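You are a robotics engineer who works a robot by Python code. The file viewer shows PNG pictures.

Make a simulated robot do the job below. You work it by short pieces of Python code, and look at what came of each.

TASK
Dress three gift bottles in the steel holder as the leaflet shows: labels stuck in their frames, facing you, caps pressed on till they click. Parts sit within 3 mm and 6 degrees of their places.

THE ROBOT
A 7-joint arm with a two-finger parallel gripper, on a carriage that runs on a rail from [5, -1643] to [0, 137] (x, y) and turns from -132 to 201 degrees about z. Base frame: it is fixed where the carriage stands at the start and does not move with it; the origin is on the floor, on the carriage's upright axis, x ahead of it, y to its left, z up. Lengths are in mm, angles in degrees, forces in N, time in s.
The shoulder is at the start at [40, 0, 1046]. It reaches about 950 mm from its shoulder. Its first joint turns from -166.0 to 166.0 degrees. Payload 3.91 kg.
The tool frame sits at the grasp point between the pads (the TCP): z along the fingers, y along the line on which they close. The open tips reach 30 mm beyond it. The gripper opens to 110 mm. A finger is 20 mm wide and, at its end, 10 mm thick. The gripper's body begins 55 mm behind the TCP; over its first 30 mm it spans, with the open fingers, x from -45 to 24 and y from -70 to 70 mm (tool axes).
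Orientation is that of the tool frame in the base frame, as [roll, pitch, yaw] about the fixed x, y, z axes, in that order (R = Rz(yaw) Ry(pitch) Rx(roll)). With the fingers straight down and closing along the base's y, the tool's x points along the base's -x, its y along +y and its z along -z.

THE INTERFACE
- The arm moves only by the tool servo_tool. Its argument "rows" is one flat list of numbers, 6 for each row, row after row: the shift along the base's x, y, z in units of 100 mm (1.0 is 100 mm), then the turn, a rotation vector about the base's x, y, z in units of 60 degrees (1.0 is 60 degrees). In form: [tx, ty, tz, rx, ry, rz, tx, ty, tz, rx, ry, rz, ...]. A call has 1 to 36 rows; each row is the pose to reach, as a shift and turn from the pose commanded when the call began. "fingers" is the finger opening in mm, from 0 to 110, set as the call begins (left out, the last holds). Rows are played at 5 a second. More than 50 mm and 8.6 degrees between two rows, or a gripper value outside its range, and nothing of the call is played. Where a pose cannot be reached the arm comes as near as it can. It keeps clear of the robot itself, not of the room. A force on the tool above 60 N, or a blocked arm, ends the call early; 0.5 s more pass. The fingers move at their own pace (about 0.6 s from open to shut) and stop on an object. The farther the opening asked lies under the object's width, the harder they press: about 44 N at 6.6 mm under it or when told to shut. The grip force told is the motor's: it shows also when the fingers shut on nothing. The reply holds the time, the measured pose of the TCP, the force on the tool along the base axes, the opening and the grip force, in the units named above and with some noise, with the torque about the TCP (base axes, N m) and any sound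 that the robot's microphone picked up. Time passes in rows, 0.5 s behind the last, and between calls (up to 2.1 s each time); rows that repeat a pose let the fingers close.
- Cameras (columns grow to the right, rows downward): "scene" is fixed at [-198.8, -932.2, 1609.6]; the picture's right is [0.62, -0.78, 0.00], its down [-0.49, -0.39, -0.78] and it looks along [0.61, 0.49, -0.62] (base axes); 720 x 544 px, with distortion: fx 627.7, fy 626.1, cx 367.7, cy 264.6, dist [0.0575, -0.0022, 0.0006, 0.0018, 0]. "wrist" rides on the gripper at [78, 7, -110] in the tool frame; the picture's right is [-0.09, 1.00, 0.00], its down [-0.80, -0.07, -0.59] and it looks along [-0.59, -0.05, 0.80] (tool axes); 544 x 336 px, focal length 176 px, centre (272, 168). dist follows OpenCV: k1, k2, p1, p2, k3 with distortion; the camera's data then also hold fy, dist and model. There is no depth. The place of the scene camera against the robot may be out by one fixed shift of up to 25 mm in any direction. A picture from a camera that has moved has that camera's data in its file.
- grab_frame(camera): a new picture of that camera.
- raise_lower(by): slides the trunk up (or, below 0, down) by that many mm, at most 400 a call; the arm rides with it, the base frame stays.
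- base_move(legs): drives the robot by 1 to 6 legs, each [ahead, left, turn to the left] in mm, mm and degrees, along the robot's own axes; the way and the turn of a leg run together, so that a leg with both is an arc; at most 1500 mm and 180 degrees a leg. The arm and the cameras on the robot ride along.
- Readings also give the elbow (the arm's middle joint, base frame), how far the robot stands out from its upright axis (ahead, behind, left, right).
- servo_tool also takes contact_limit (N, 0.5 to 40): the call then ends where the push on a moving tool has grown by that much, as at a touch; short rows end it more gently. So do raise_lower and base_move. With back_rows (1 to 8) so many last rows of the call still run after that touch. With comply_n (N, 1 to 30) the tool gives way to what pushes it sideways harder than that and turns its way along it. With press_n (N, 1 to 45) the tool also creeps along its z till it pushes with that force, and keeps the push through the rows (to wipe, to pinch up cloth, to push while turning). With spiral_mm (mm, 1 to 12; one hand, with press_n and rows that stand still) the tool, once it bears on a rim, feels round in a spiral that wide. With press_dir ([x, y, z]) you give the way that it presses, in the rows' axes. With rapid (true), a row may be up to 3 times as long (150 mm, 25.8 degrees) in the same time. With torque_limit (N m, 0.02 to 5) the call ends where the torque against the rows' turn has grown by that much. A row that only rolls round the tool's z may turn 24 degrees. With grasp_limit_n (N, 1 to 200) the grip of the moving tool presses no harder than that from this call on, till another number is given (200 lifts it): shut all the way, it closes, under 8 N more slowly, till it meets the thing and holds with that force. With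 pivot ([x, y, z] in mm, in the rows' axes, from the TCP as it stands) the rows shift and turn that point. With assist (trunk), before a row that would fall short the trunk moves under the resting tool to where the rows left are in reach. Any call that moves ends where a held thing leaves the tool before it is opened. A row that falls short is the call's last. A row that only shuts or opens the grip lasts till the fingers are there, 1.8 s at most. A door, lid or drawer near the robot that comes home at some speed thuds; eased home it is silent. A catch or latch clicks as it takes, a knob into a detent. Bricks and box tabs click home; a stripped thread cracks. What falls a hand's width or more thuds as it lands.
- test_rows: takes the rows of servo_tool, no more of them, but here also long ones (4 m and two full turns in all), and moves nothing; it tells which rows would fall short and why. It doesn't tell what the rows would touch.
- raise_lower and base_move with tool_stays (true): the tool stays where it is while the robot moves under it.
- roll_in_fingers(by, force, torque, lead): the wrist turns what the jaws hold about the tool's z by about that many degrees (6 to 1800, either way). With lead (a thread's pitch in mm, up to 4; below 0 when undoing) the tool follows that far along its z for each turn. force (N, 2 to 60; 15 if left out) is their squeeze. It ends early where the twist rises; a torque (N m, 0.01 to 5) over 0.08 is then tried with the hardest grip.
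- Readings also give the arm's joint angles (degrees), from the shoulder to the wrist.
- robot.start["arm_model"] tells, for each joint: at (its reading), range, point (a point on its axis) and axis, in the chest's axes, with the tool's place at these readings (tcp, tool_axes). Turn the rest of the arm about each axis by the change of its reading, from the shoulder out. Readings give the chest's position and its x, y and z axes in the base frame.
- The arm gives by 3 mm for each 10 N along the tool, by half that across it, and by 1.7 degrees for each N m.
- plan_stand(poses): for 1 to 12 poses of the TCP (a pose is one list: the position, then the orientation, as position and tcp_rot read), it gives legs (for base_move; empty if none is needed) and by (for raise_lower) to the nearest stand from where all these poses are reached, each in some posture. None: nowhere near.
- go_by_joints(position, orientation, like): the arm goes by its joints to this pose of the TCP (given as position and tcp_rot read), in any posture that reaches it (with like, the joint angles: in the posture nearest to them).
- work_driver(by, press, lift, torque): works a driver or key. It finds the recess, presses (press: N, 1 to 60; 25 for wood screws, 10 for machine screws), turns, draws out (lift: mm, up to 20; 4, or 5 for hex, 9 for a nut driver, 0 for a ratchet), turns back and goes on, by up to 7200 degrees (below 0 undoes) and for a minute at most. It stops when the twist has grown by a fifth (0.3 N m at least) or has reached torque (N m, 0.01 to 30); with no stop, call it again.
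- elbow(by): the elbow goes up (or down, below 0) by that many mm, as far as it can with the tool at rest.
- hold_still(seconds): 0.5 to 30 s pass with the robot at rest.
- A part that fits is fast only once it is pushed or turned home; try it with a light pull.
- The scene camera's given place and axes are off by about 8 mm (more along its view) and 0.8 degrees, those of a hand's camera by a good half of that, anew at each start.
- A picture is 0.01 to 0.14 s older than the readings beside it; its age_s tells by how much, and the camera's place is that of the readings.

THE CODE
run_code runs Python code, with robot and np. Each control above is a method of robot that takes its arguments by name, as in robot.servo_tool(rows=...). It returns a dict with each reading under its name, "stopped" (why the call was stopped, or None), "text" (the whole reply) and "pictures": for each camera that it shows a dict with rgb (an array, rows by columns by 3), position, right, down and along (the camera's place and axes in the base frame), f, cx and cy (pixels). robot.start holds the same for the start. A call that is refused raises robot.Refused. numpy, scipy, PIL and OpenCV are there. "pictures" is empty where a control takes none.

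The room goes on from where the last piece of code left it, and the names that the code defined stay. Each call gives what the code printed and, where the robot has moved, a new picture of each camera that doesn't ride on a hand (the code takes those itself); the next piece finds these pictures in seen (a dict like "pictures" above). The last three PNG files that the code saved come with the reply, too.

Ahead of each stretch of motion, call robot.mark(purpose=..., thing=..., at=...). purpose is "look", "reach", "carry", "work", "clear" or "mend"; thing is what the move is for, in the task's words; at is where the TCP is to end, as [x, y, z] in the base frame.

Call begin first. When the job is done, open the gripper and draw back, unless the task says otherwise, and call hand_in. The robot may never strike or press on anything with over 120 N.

Request:
begin()

```text
The code runs in /workdir/runs/start0.
time_s: 0.0
position: [111.0, -418.4, 1194.6]
tcp_rot: [-180.0, 0.1, -180.0]
force: [0.5, 0.3, 0.0]
moment: [0.02, 0.02, 0.02]
finger_gap: 110.3
gripper_force: 0.1
joint angles: [39.5, 5.5, -44.3, 95.7, 3.9, 80.4, -84.2]
elbow: [70.5, -61.1, 1424.6]
trunk travel left (down, up): [-491.0, 99.0]
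robot x, y, heading: [2.5, -1.2, 0.1]
stands out: [209.0, 209.0, 347.0, 1854.0]
chest position: [0.7, -1.0, 1046.7]
chest axes: [[1.0, 0.0, 0.0], [0.0, 1.0, 0.0], [0.0, 0.0, 1.0]]
at 0 s; pictures: scene
```

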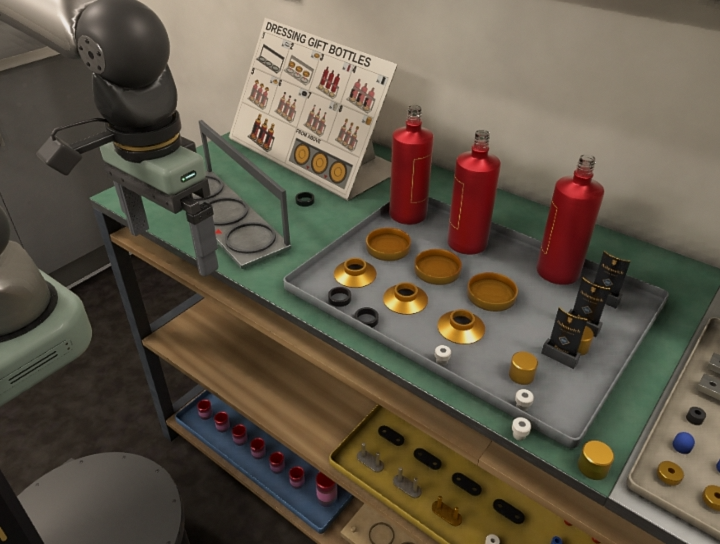

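```python
from PIL import Image
import cv2, json
print({k:(v if k not in('pictures',) else list(v.keys())) for k,v in robot.start.items()})
s=robot.grab_frame(camera='scene')
print({k:v for k,v in s.items() if k!='pictures'})
p=s['pictures']['scene']
print({k:v for k,v in p.items() if k!='rgb'})
w=robot.grab_frame(camera='wrist')['pictures']['wrist']
print({k:v for k,v in w.items() if k!='rgb'})
Image.fromarray(w['rgb']).resize((1088,672),Image.LANCZOS).save('w.png')
Image.fromarray(p['rgb']).crop((220,5,410,205)).resize((1140,1200),Image.LANCZOS).save('leaf.png')
Image.fromarray(p['rgb']).resize((1440,1088),Image.LANCZOS).save('s.png')
```

```text
{'stopped': None, 'text': 'time_s: 0.0\nposition: [111.0, -418.4, 1194.6]\ntcp_rot: [-180.0, 0.1, -180.0]\nforce: [0.5, 0.3, 0.0]\nmoment: [0.02, 0.02, 0.02]\nfinger_gap: 110.3\ngripper_force: 0.1\njoint angles: [39.5, 5.5, -44.3, 95.7, 3.9, 80.4, -84.2]\nelbow: [70.5, -61.1, 1424.6]\ntrunk travel left (down, up): [-491.0, 99.0]\nrobot x, y, heading: [2.5, -1.2, 0.1]\nstands out: [209.0, 209.0, 347.0, 1854.0]\nchest position: [0.7, -1.0, 1046.7]\nchest axes: [[1.0, 0.0, 0.0], [0.0, 1.0, 0.0], [0.0, 0.0, 1.0]]', 'time_s': 0.0, 'position': [111.0, -418.4, 1194.6], 'tcp_rot': [-180.0, 0.1, -180.0], 'force': [0.5, 0.3, 0.0], 'moment': [0.02, 0.02, 0.02], 'finger_gap': 110.3, 'gripper_force': 0.1, 'joint angles': [39.5, 5.5, -44.3, 95.7, 3.9, 80.4, -84.2], 'elbow': [70.5, -61.1, 1424.6], 'trunk travel left (down, up)': [-491.0, 99.0], 'robot x, y, heading': [2.5, -1.2, 0.1], 'stands out': [209.0, 209.0, 347.0, 1854.0], 'chest position': [0.7, -1.0, 1046.7], 'chest axes': [[1.0, 0.0, 0.0], [0.0, 1.0, 0.0], [0.0, 0.0, 1.0]], 'pictures': ['scene', 'wrist'], 'arm_model': {'at': [39.45, 5.46, -44.26, 95.65, 3.86, 80.45, -84.24], 'range':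 [[-164.0, 164.0], [-84.0, 118.0], [-147.0, 147.0], [2.0, 147.0], [-164.0, 164.0], [-115.0, 115.0], [-172.0, 172.0]], 'point': [[40.0, 0.0, -160.0], [40.0, 0.0, 0.0], [48.4, -6.9, 113.5], [72.0, -60.5, 375.7], [86.6, -179.5, 393.8], [110.9, -419.6, 353.2], [110.9, -419.7, 283.2]], 'axis': [[0.0, 0.0, -1.0], [0.6355, 0.7721, 0.0], [0.0735, -0.0605, 0.9955], [0.9915, 0.1116, -0.0664], [0.0993, -0.9811, -0.1659], [0.9949, 0.1007, 0.0], [0.0, -0.0001, -1.0]], 'slides': [False, False, False, False, False, False, False], 'tcp': [110.9, -419.7, 148.2], 'tool_axes': [[-1.0, -0.0003, 0.0], [-0.0003, 1.0, -0.0001], [0.0, -0.0001, -1.0]]}}
{'stopped': None, 'text': 'taken', 'taken': ''}
{'position': array([-198.8, -932.2, 1609.6]), 'right': array([ 0.6238, -0.7816,  0.    ]), 'down': array([-0.4872, -0.3888, -0.782 ]), 'along': array([ 0.6112,  0.4878, -0.6233]), 'f': 627.7, 'cx': 367.7, 'cy': 264.6, 'fy': 626.1, 'dist': array([ 0.0575, -0.0022,  0.0006,  0.0018,  0.    ]), 'model': 'radial', 'age_s': 0.039}
{'position': array([  33. , -413.2, 1303.8]), 'right': array([8.84e-02, 9.96e-01, 4.00e-04]), 'down': array([ 0.8   , -0.0712,  0.5957]), 'along': array([ 0.5934, -0.0523, -0.8032]), 'f': 175.7, 'cx': 272.0, 'cy': 168.0, 'age_s': 0.038}
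at 0 s; pictures: w.png, leaf.png, s.png
```

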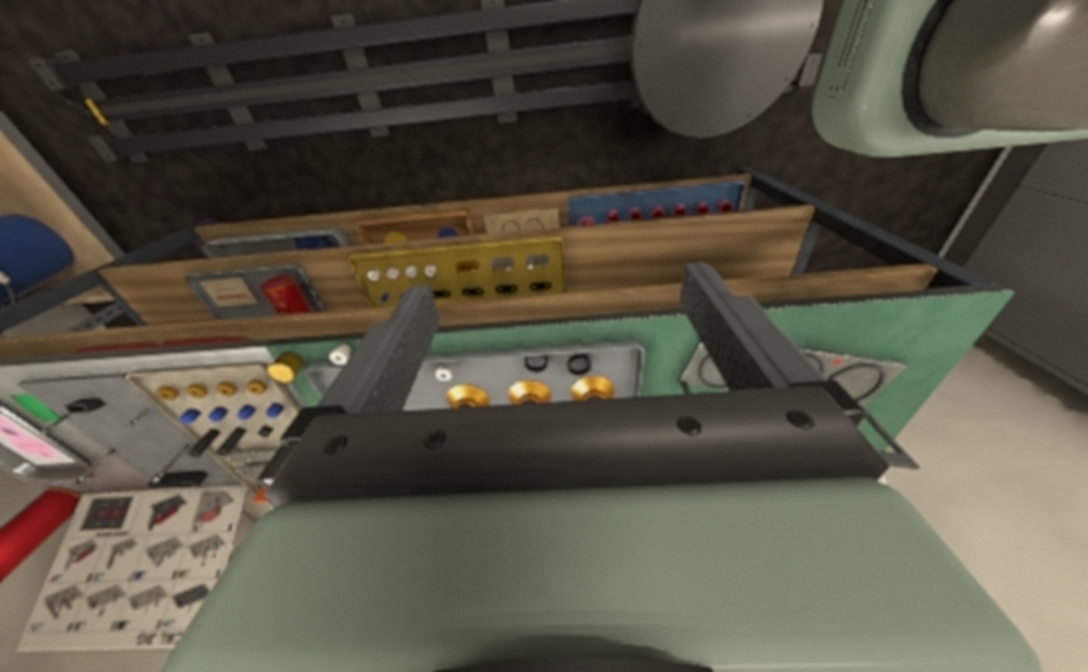

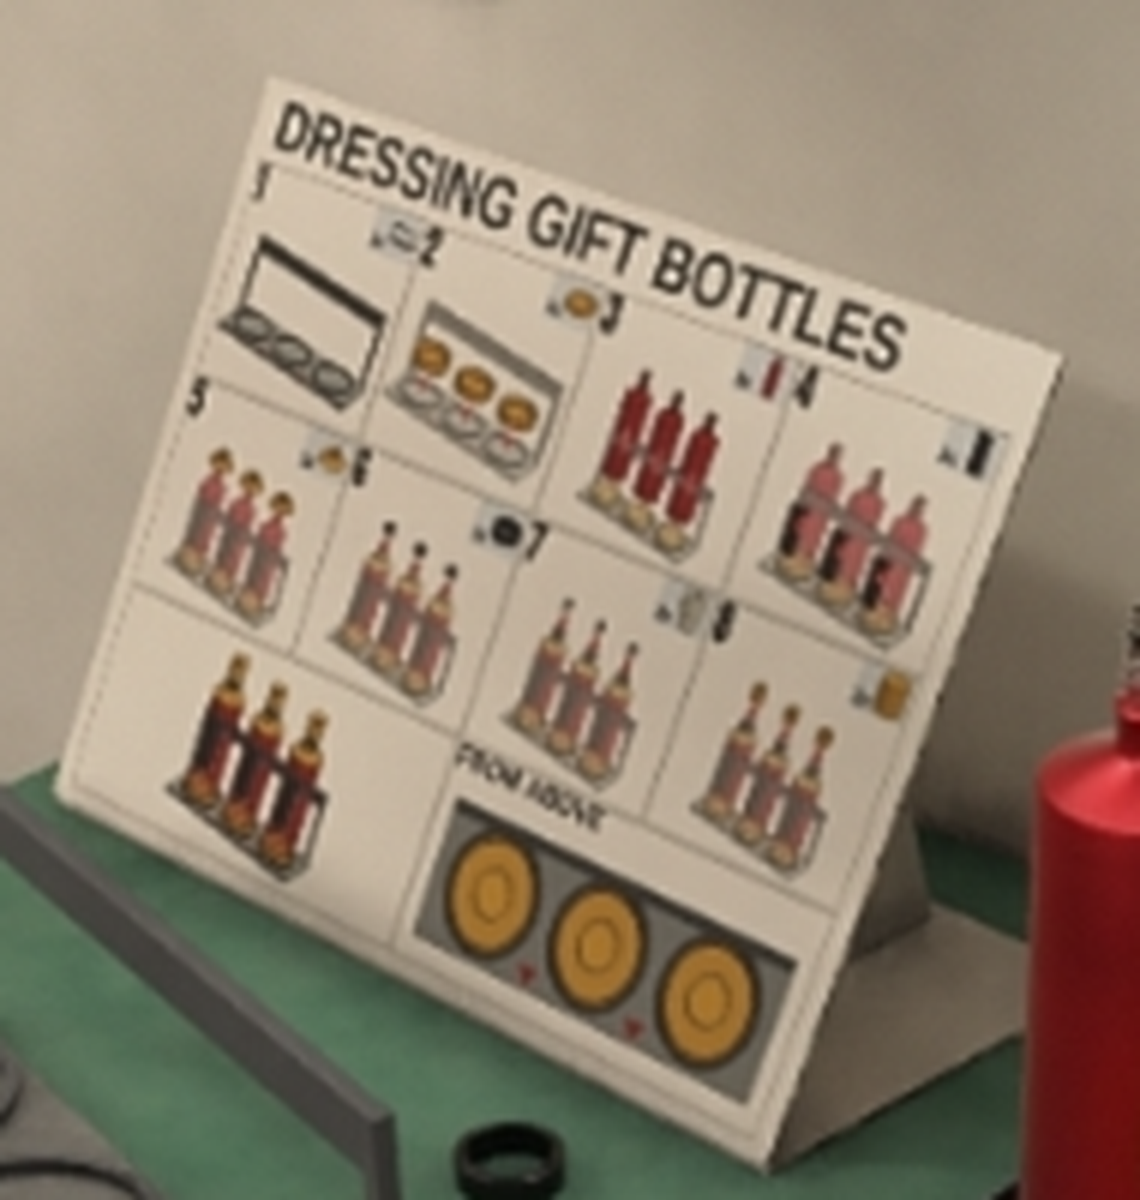

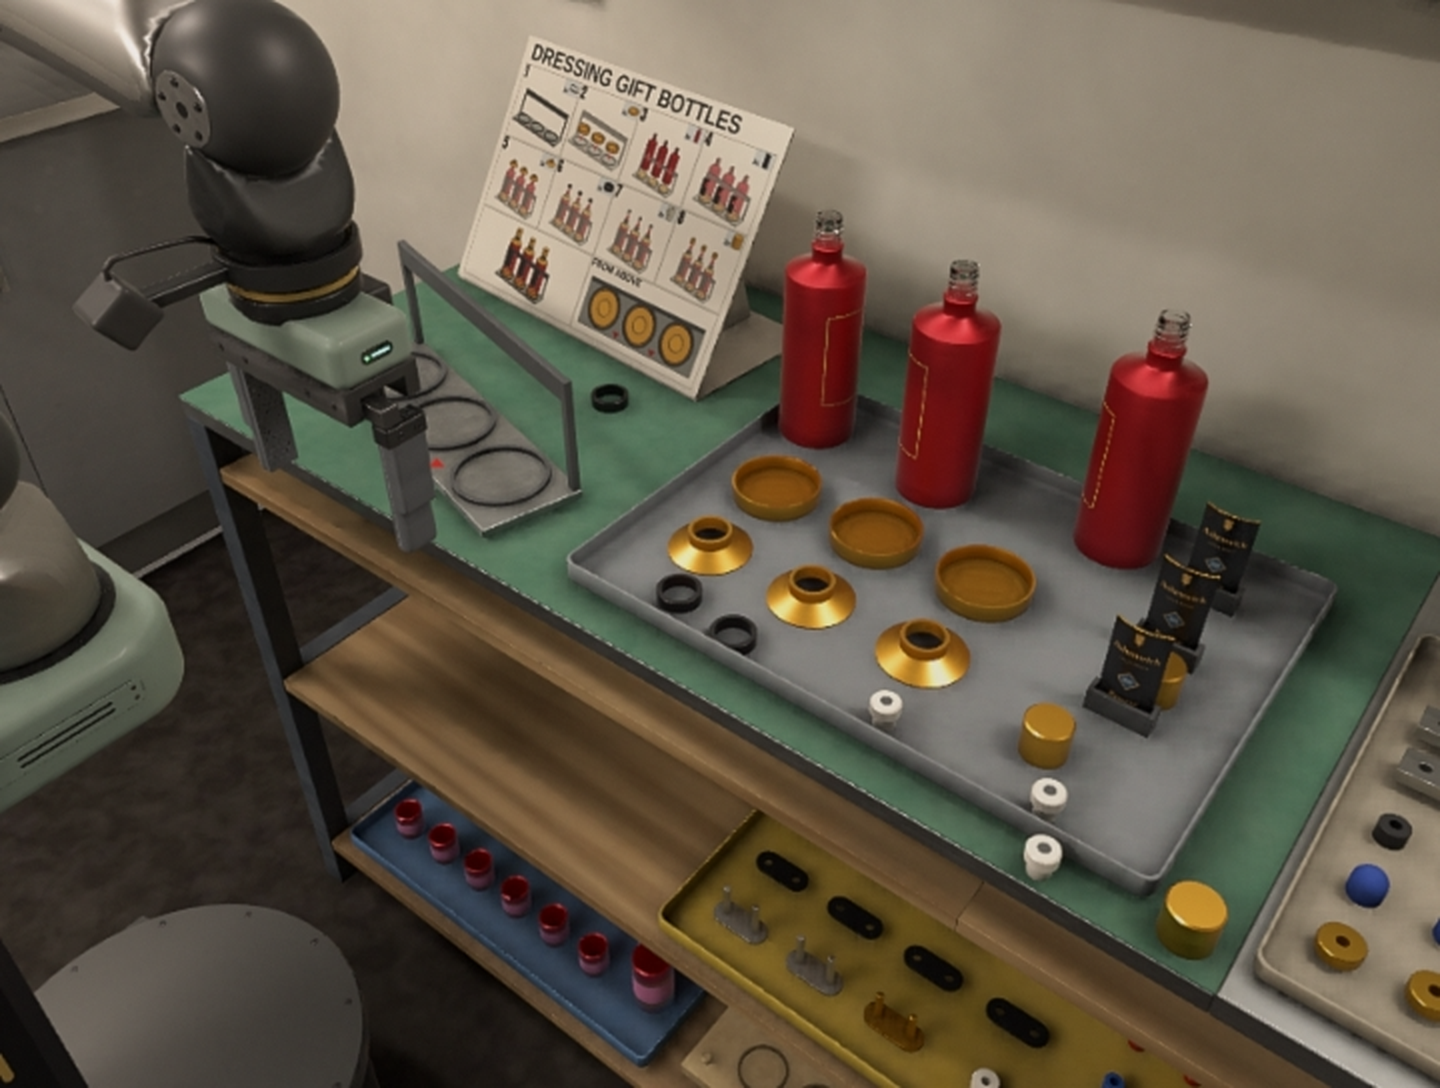

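```python
def avg(cam,n=12):
    ps=[robot.grab_frame(camera=cam)['pictures'][cam] for i in range(n)]
    p=dict(ps[-1]); p['rgb']=np.mean([q['rgb'].astype(float) for q in ps],0)
    return p
def show(p,box=None,sc=3,name='a.png',gain=1.0,gamma=1.0,grid=False):
    a=p['rgb'] if isinstance(p,dict) else p
    a=np.clip(255*(np.clip(np.asarray(a,float)*gain,0,255)/255)**gamma,0,255).astype(np.uint8)
    if box is None: box=(0,0,a.shape[1],a.shape[0])
    im=Image.fromarray(a).crop(box); im=im.resize((int(im.width*sc),int(im.height*sc)),Image.BICUBIC)
    if grid:
        from PIL import ImageDraw
        d=ImageDraw.Draw(im)
        for x in range((box[0]+grid-1)//grid*grid,box[2],grid):
            X=(x-box[0]+.5)*sc; d.line([(X,0),(X,8)],fill=(0,255,255)); d.text((X+2,8),str(x),fill=(0,255,255))
        for y in range((box[1]+grid-1)//grid*grid,box[3],grid):
            Y=(y-box[1]+.5)*sc; d.line([(0,Y),(8,Y)],fill=(0,255,255)); d.text((10,Y-5),str(y),fill=(0,255,255))
        for x in range((box[0]+grid-1)//grid*grid,box[2],grid):
            for y in range((box[1]+grid-1)//grid*grid,box[3],grid):
                X=(x-box[0]+.5)*sc;Y=(y-box[1]+.5)*sc; d.ellipse([X-1,Y-1,X+1,Y+1],fill=(0,255,255))
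    im.save(name); return im
S0=avg('scene',24); W0=avg('wrist',12)
src=np.float32([[264.5,18],[397,64.5],[348,199],[229.5,138]])
dst=np.float32([[0,0],[1500,0],[1500,1250],[0,1250]])
H=cv2.getPerspectiveTransform(src,dst)
l=cv2.warpPerspective(S0['rgb'].astype(np.float32),H,(1500,1250),flags=cv2.INTER_CUBIC)
l=l+1.0*(l-cv2.GaussianBlur(l,(0,0),9))
Image.fromarray(np.clip(l*1.2,0,255).astype(np.uint8)).save('leaf.png')
show(S0,(270,190,500,390),6,'b.png',1.2,0.85,grid=20)
show(S0,(480,220,690,500),5,'c.png',1.2,0.85,grid=20)
```

```text
at 0 s; pictures: leaf.png, b.png, c.png
```

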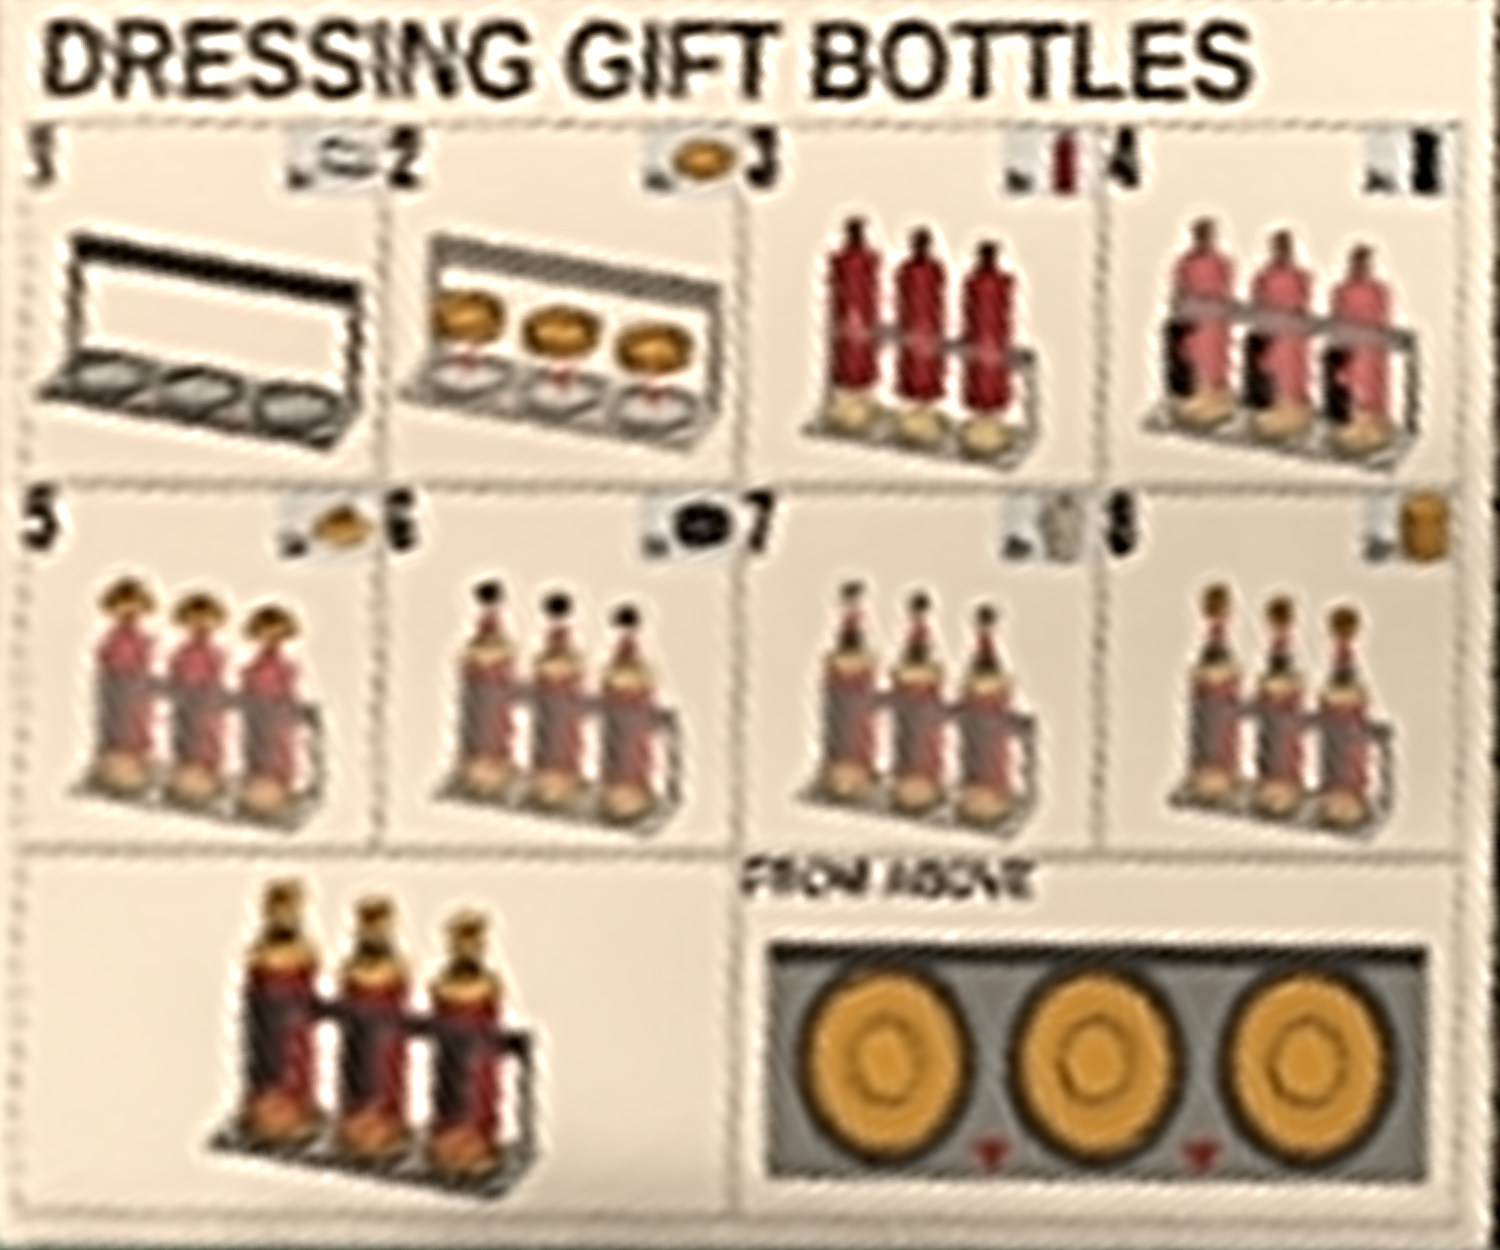

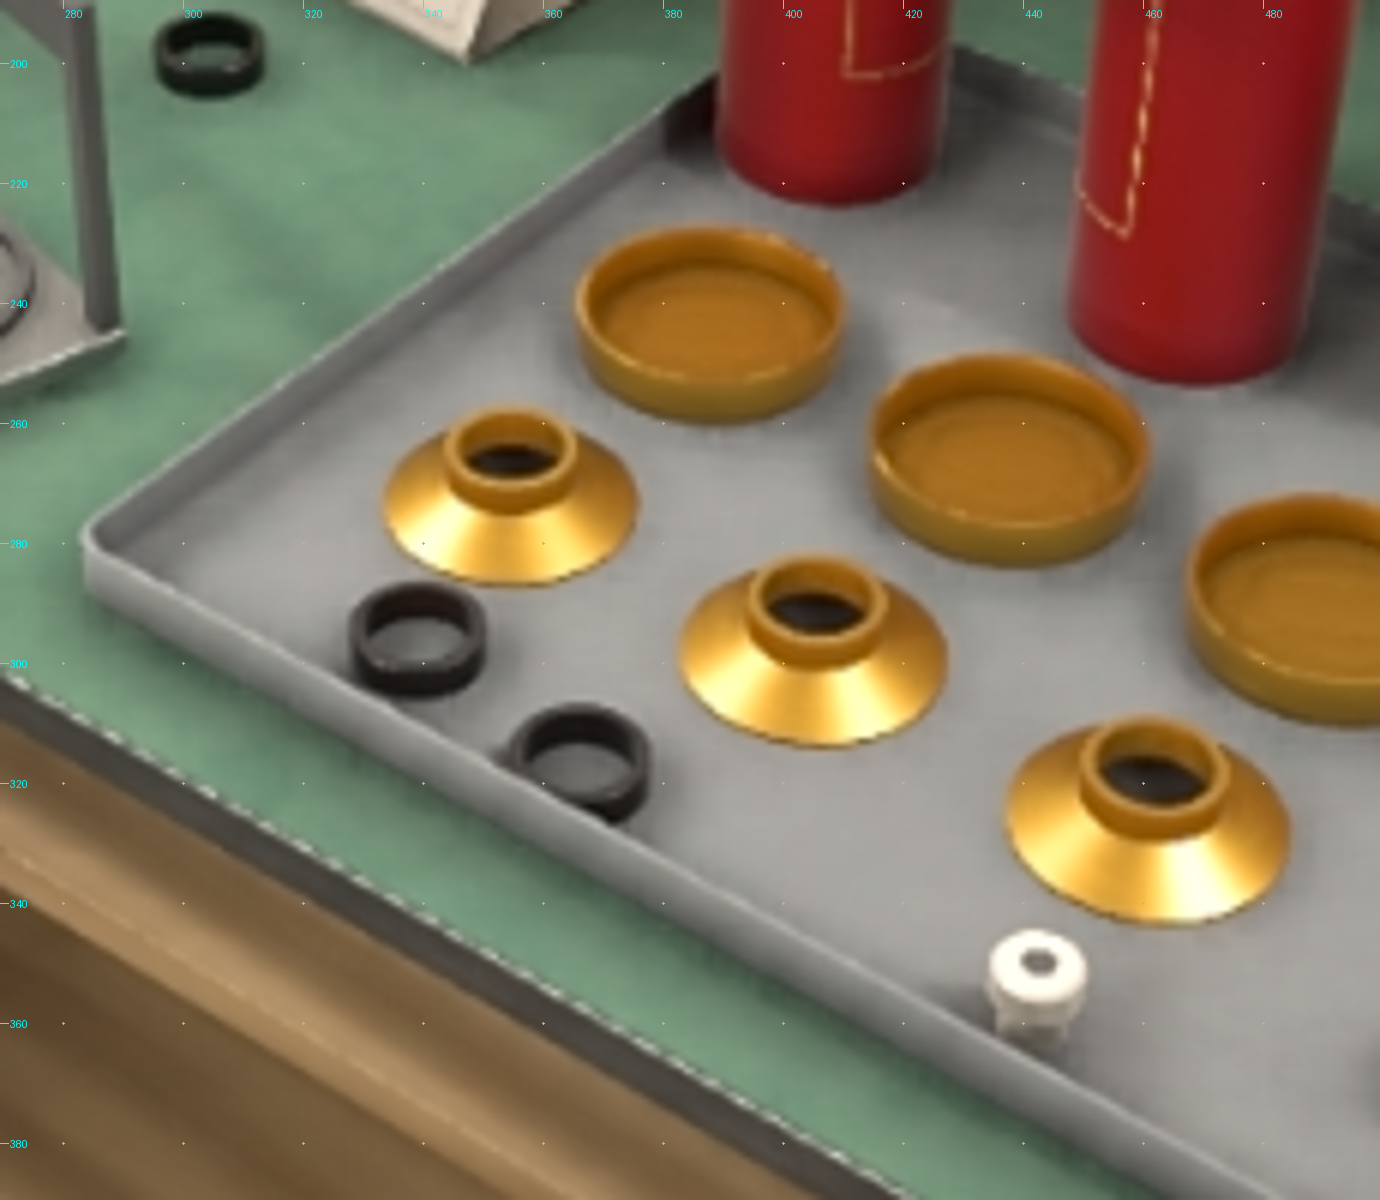

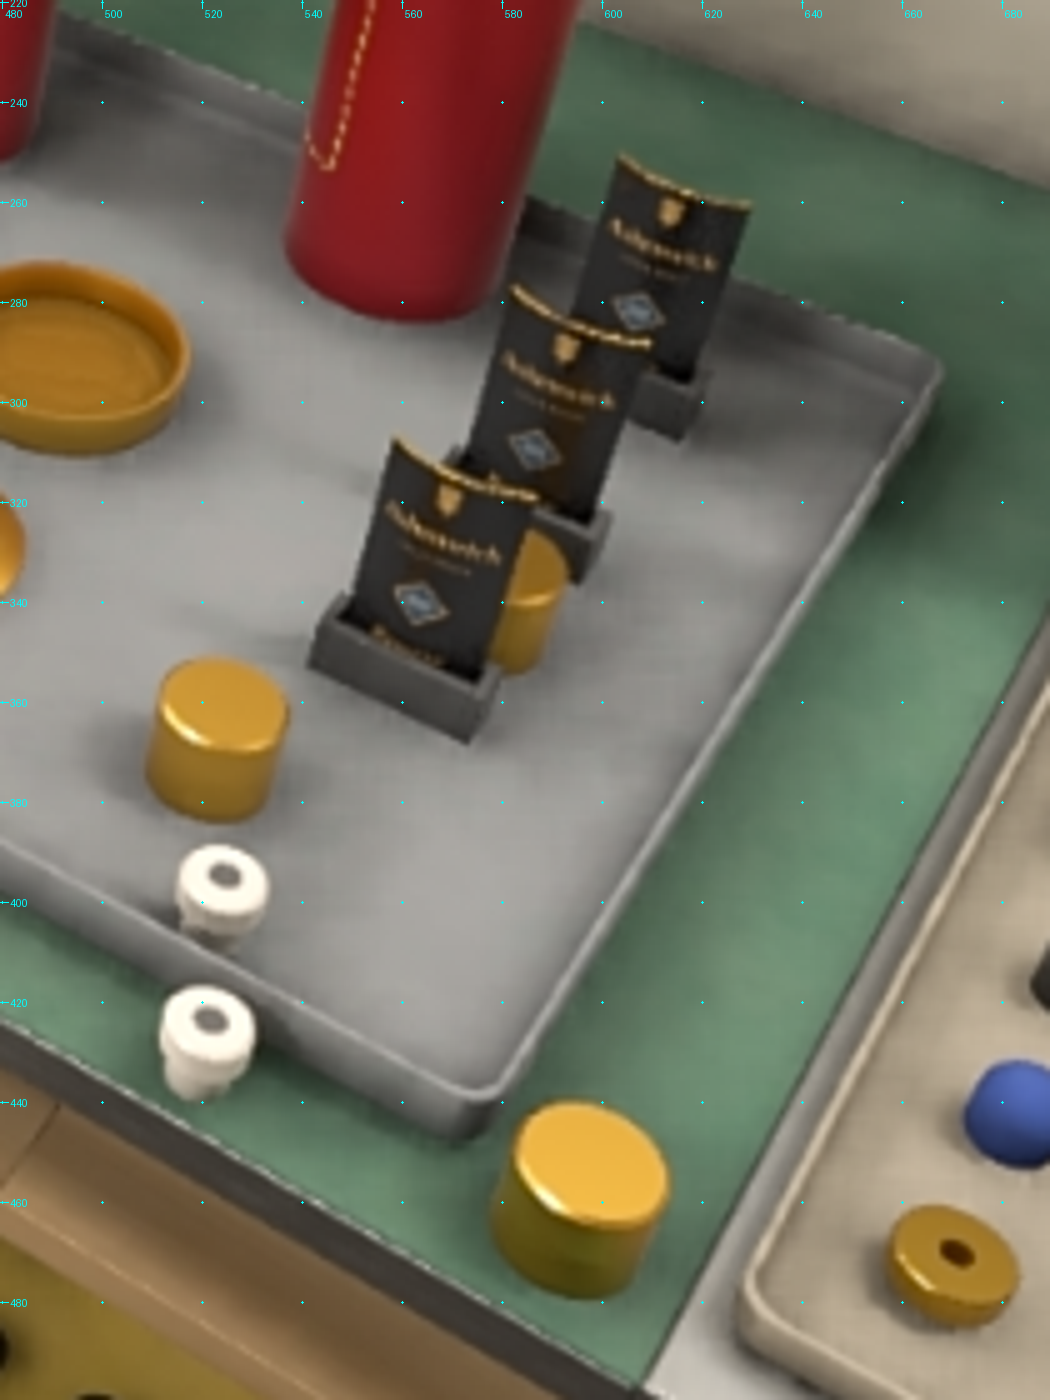

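```python
def ray(p,u,v):
    if 'dist' in p:
        K=np.array([[p['f'],0,p['cx']],[0,p.get('fy',p['f']),p['cy']],[0,0,1]])
        x,y=cv2.undistortPoints(np.array([[[u,v]]],float),K,np.array(p['dist']))[0,0]
    else: x,y=(u-p['cx'])/p['f'],(v-p['cy'])/p['f']
    d=np.array(p['along'])+x*np.array(p['right'])+y*np.array(p['down'])
    return np.array(p['position'],float),d/np.linalg.norm(d)
def onz(p,u,v,z):
    o,d=ray(p,u,v); return o+d*(z-o[2])/d[2]
def proj(p,X):
    X=np.atleast_2d(np.asarray(X,float))-p['position']
    c=np.stack([X@p['right'],X@p['down'],X@p['along']],1)
    x=c[:,0]/c[:,2];y=c[:,1]/c[:,2]
    if 'dist' in p:
        k1,k2,p1,p2,k3=p['dist'];r2=x*x+y*y;k=1+k1*r2+k2*r2*r2+k3*r2**3
        x,y=x*k+2*p1*x*y+p2*(r2+2*x*x),y*k+p1*(r2+2*y*y)+2*p2*x*y
    return np.stack([p['cx']+p['f']*x,p['cy']+p.get('fy',p['f'])*y],1)
def tri(obs):
    A=np.zeros((3,3));b=np.zeros(3);rs=[ray(*o) for o in obs]
    for o,d in rs:
        M=np.eye(3)-np.outer(d,d);A+=M;b+=M@o
    X=np.linalg.solve(A,b)
    return X,[np.linalg.norm(np.cross(X-o,d)) for o,d in rs]
show(W0,(120,140,330,220),7,'a.png',1.2,0.85,grid=10)
show(W0,(320,130,520,240),7,'b.png',1.2,0.85,grid=10)
show(S0,(80,100,330,290),6,'c.png',1.2,0.85,grid=20)
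```

```text
at 0 s; pictures: a.png, b.png, c.png
```

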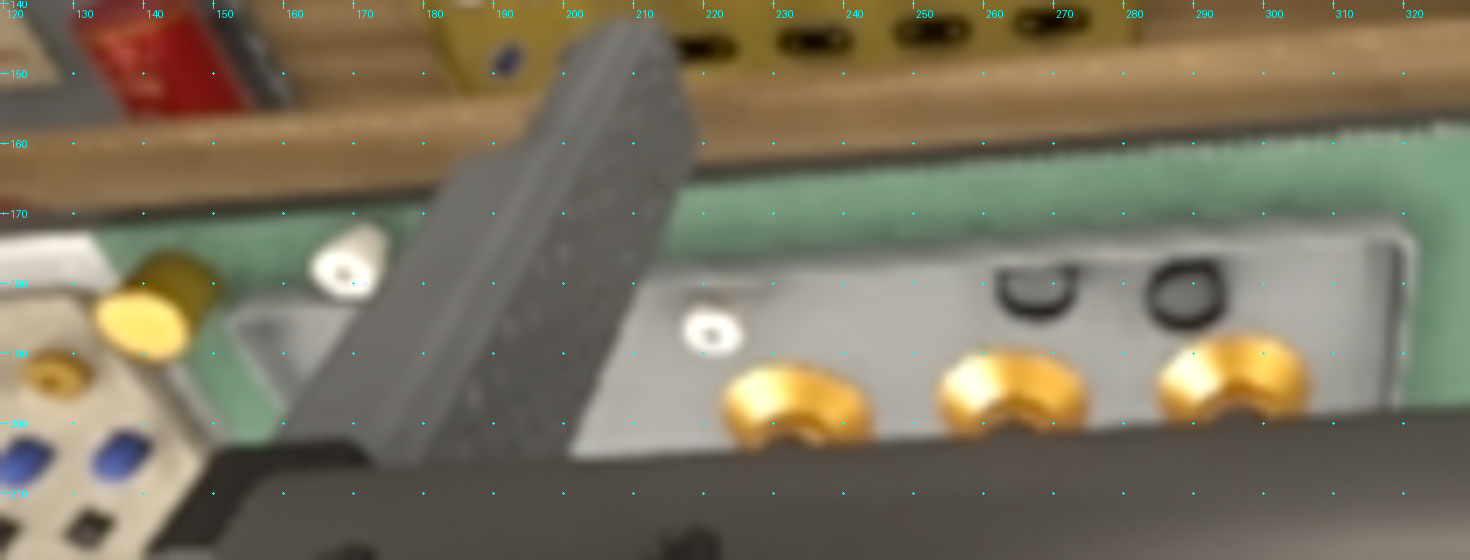

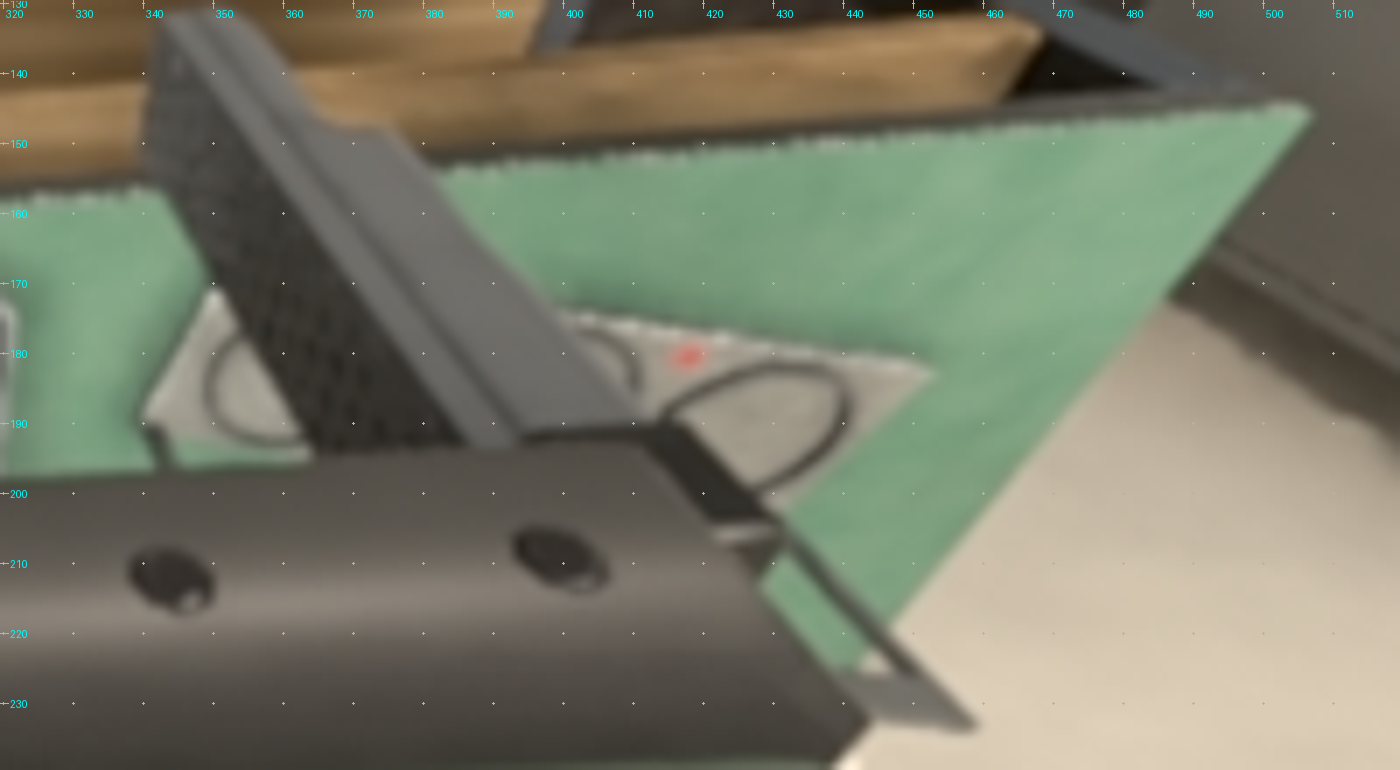

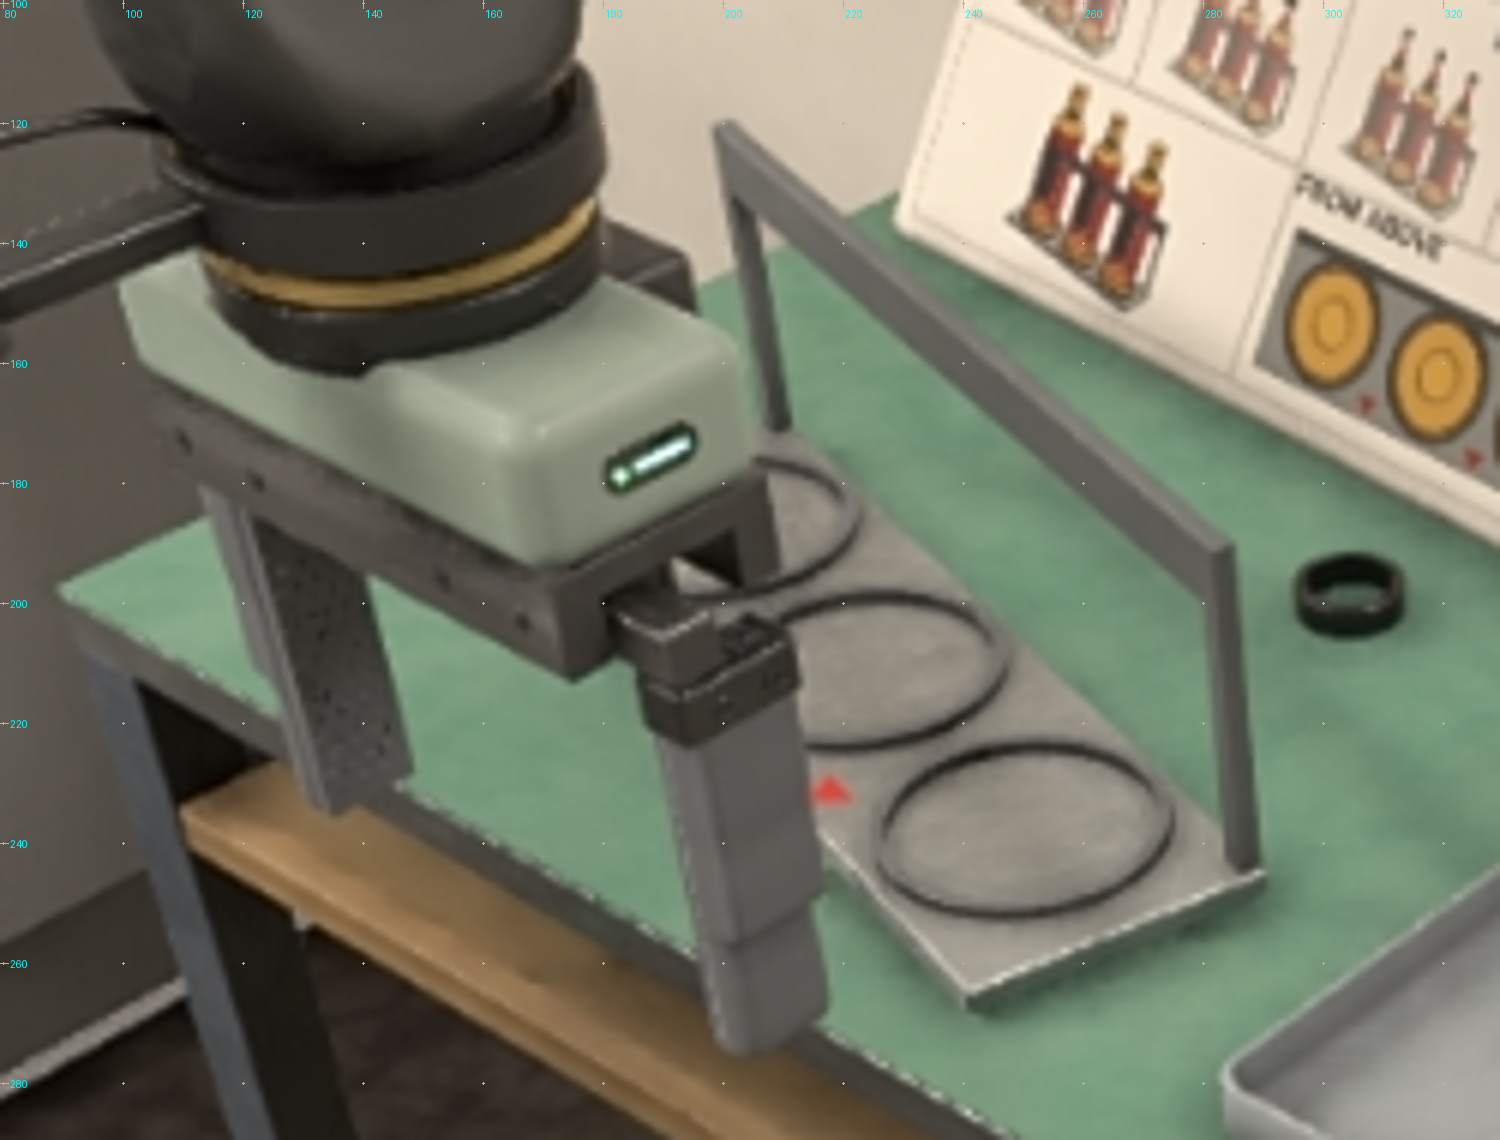

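```python
pairs={'tablecorner':((88.5,197.7),(507,145.5)),
'holderFR':((240.5,265.3),(350,170.7)),
'holderBR':((290.2,245),(339.3,190)),
'rail top L':((198.5,120.3),(459.3,233.5)),
'pourer1':((442.5,350),(221.2,187.3)),
'pourer3':((521.7,423.5),(168.6,178.6)),
'cap3':((597.5,452),(140,186)),
'tablecornerR':((607,497),(132.8,173)),
'ring1':((339,294),(289,182.5)),
}
for k,(a,b) in pairs.items():
    X,e=tri([(S0,*a),(W0,*b)]);print(k,X.round(1),np.round(e,1))
# finger tips
for X in [[111-10,-418.4-55,1164.6],[111+10,-418.4-55,1164.6],[111-10,-418.4-65,1164.6],[111+10,-418.4-65,1164.6],[101,-418.4+55,1164.6],[121,-418.4+55,1164.6],[101,-418.4+65,1164.6]]:
    print(X,proj(S0,X).round(1),proj(W0,X).round(1))
```

```text
tablecorner [ 126.8 -207.1 1162.1] [3.7 3.7]
holderFR [ 326.6 -235.   937.6] [3. 3.]
holderBR [ 439.6 -235.4  905.1] [6. 6.]
rail top L [ 507.2   63.7 1034.8] [11. 11.]
pourer1 [ 394.  -603.   904.1] [4.4 4.4]
pourer3 [ 353.5 -758.5  894.4] [4.8 4.8]
cap3 [ 371.  -856.7  899.2] [4.8 4.8]
tablecornerR [ 343.9 -888.3  863.3] [4.2 4.2]
ring1 [ 395.9 -392.5  901.2] [4.7 4.7]
[101, -473.4, 1164.6] [[210.  286.2]] [[210.9 140.6]]
[121, -473.4, 1164.6] [[224.1 277.1]] [[217.1 159.3]]
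[101, -483.4, 1164.6] [[216.1 290. ]] [[199.9 141.5]]
[121, -483.4, 1164.6] [[230.2 280.7]] [[206.8 160.1]]
[101, -363.4, 1164.6] [[147.5 248.2]] [[337.3 130.3]]
[121, -363.4, 1164.6] [[161.8 240.3]] [[334.4 150.5]]
[101, -353.4, 1164.6] [[142.3 245.1]] [[349.2 129.4]]
at 0 s; pictures: none, as the robot has not moved
```

```python
from scipy.spatial.transform import Rotation as Rot
from scipy.optimize import least_squares
ps=np.array([robot.grab_frame(camera='wrist')['pictures']['wrist']['position'] for i in range(10)])
print(ps.mean(0),ps.std(0))
show(S0,(100,160,230,290),10,'a.png',1.5,0.8,grid=10)
show(W0,(180,120,380,215),7,'b.png',1.5,0.8,grid=10)
show(S0,(380,90,620,290),6,'c.png',1.3,0.8,grid=20)
```

```text
[  33.  -413.2 1303.8] [0.00000000e+00 5.68434189e-14 2.27373675e-13]
at 0 s; pictures: a.png, b.png, c.png
```

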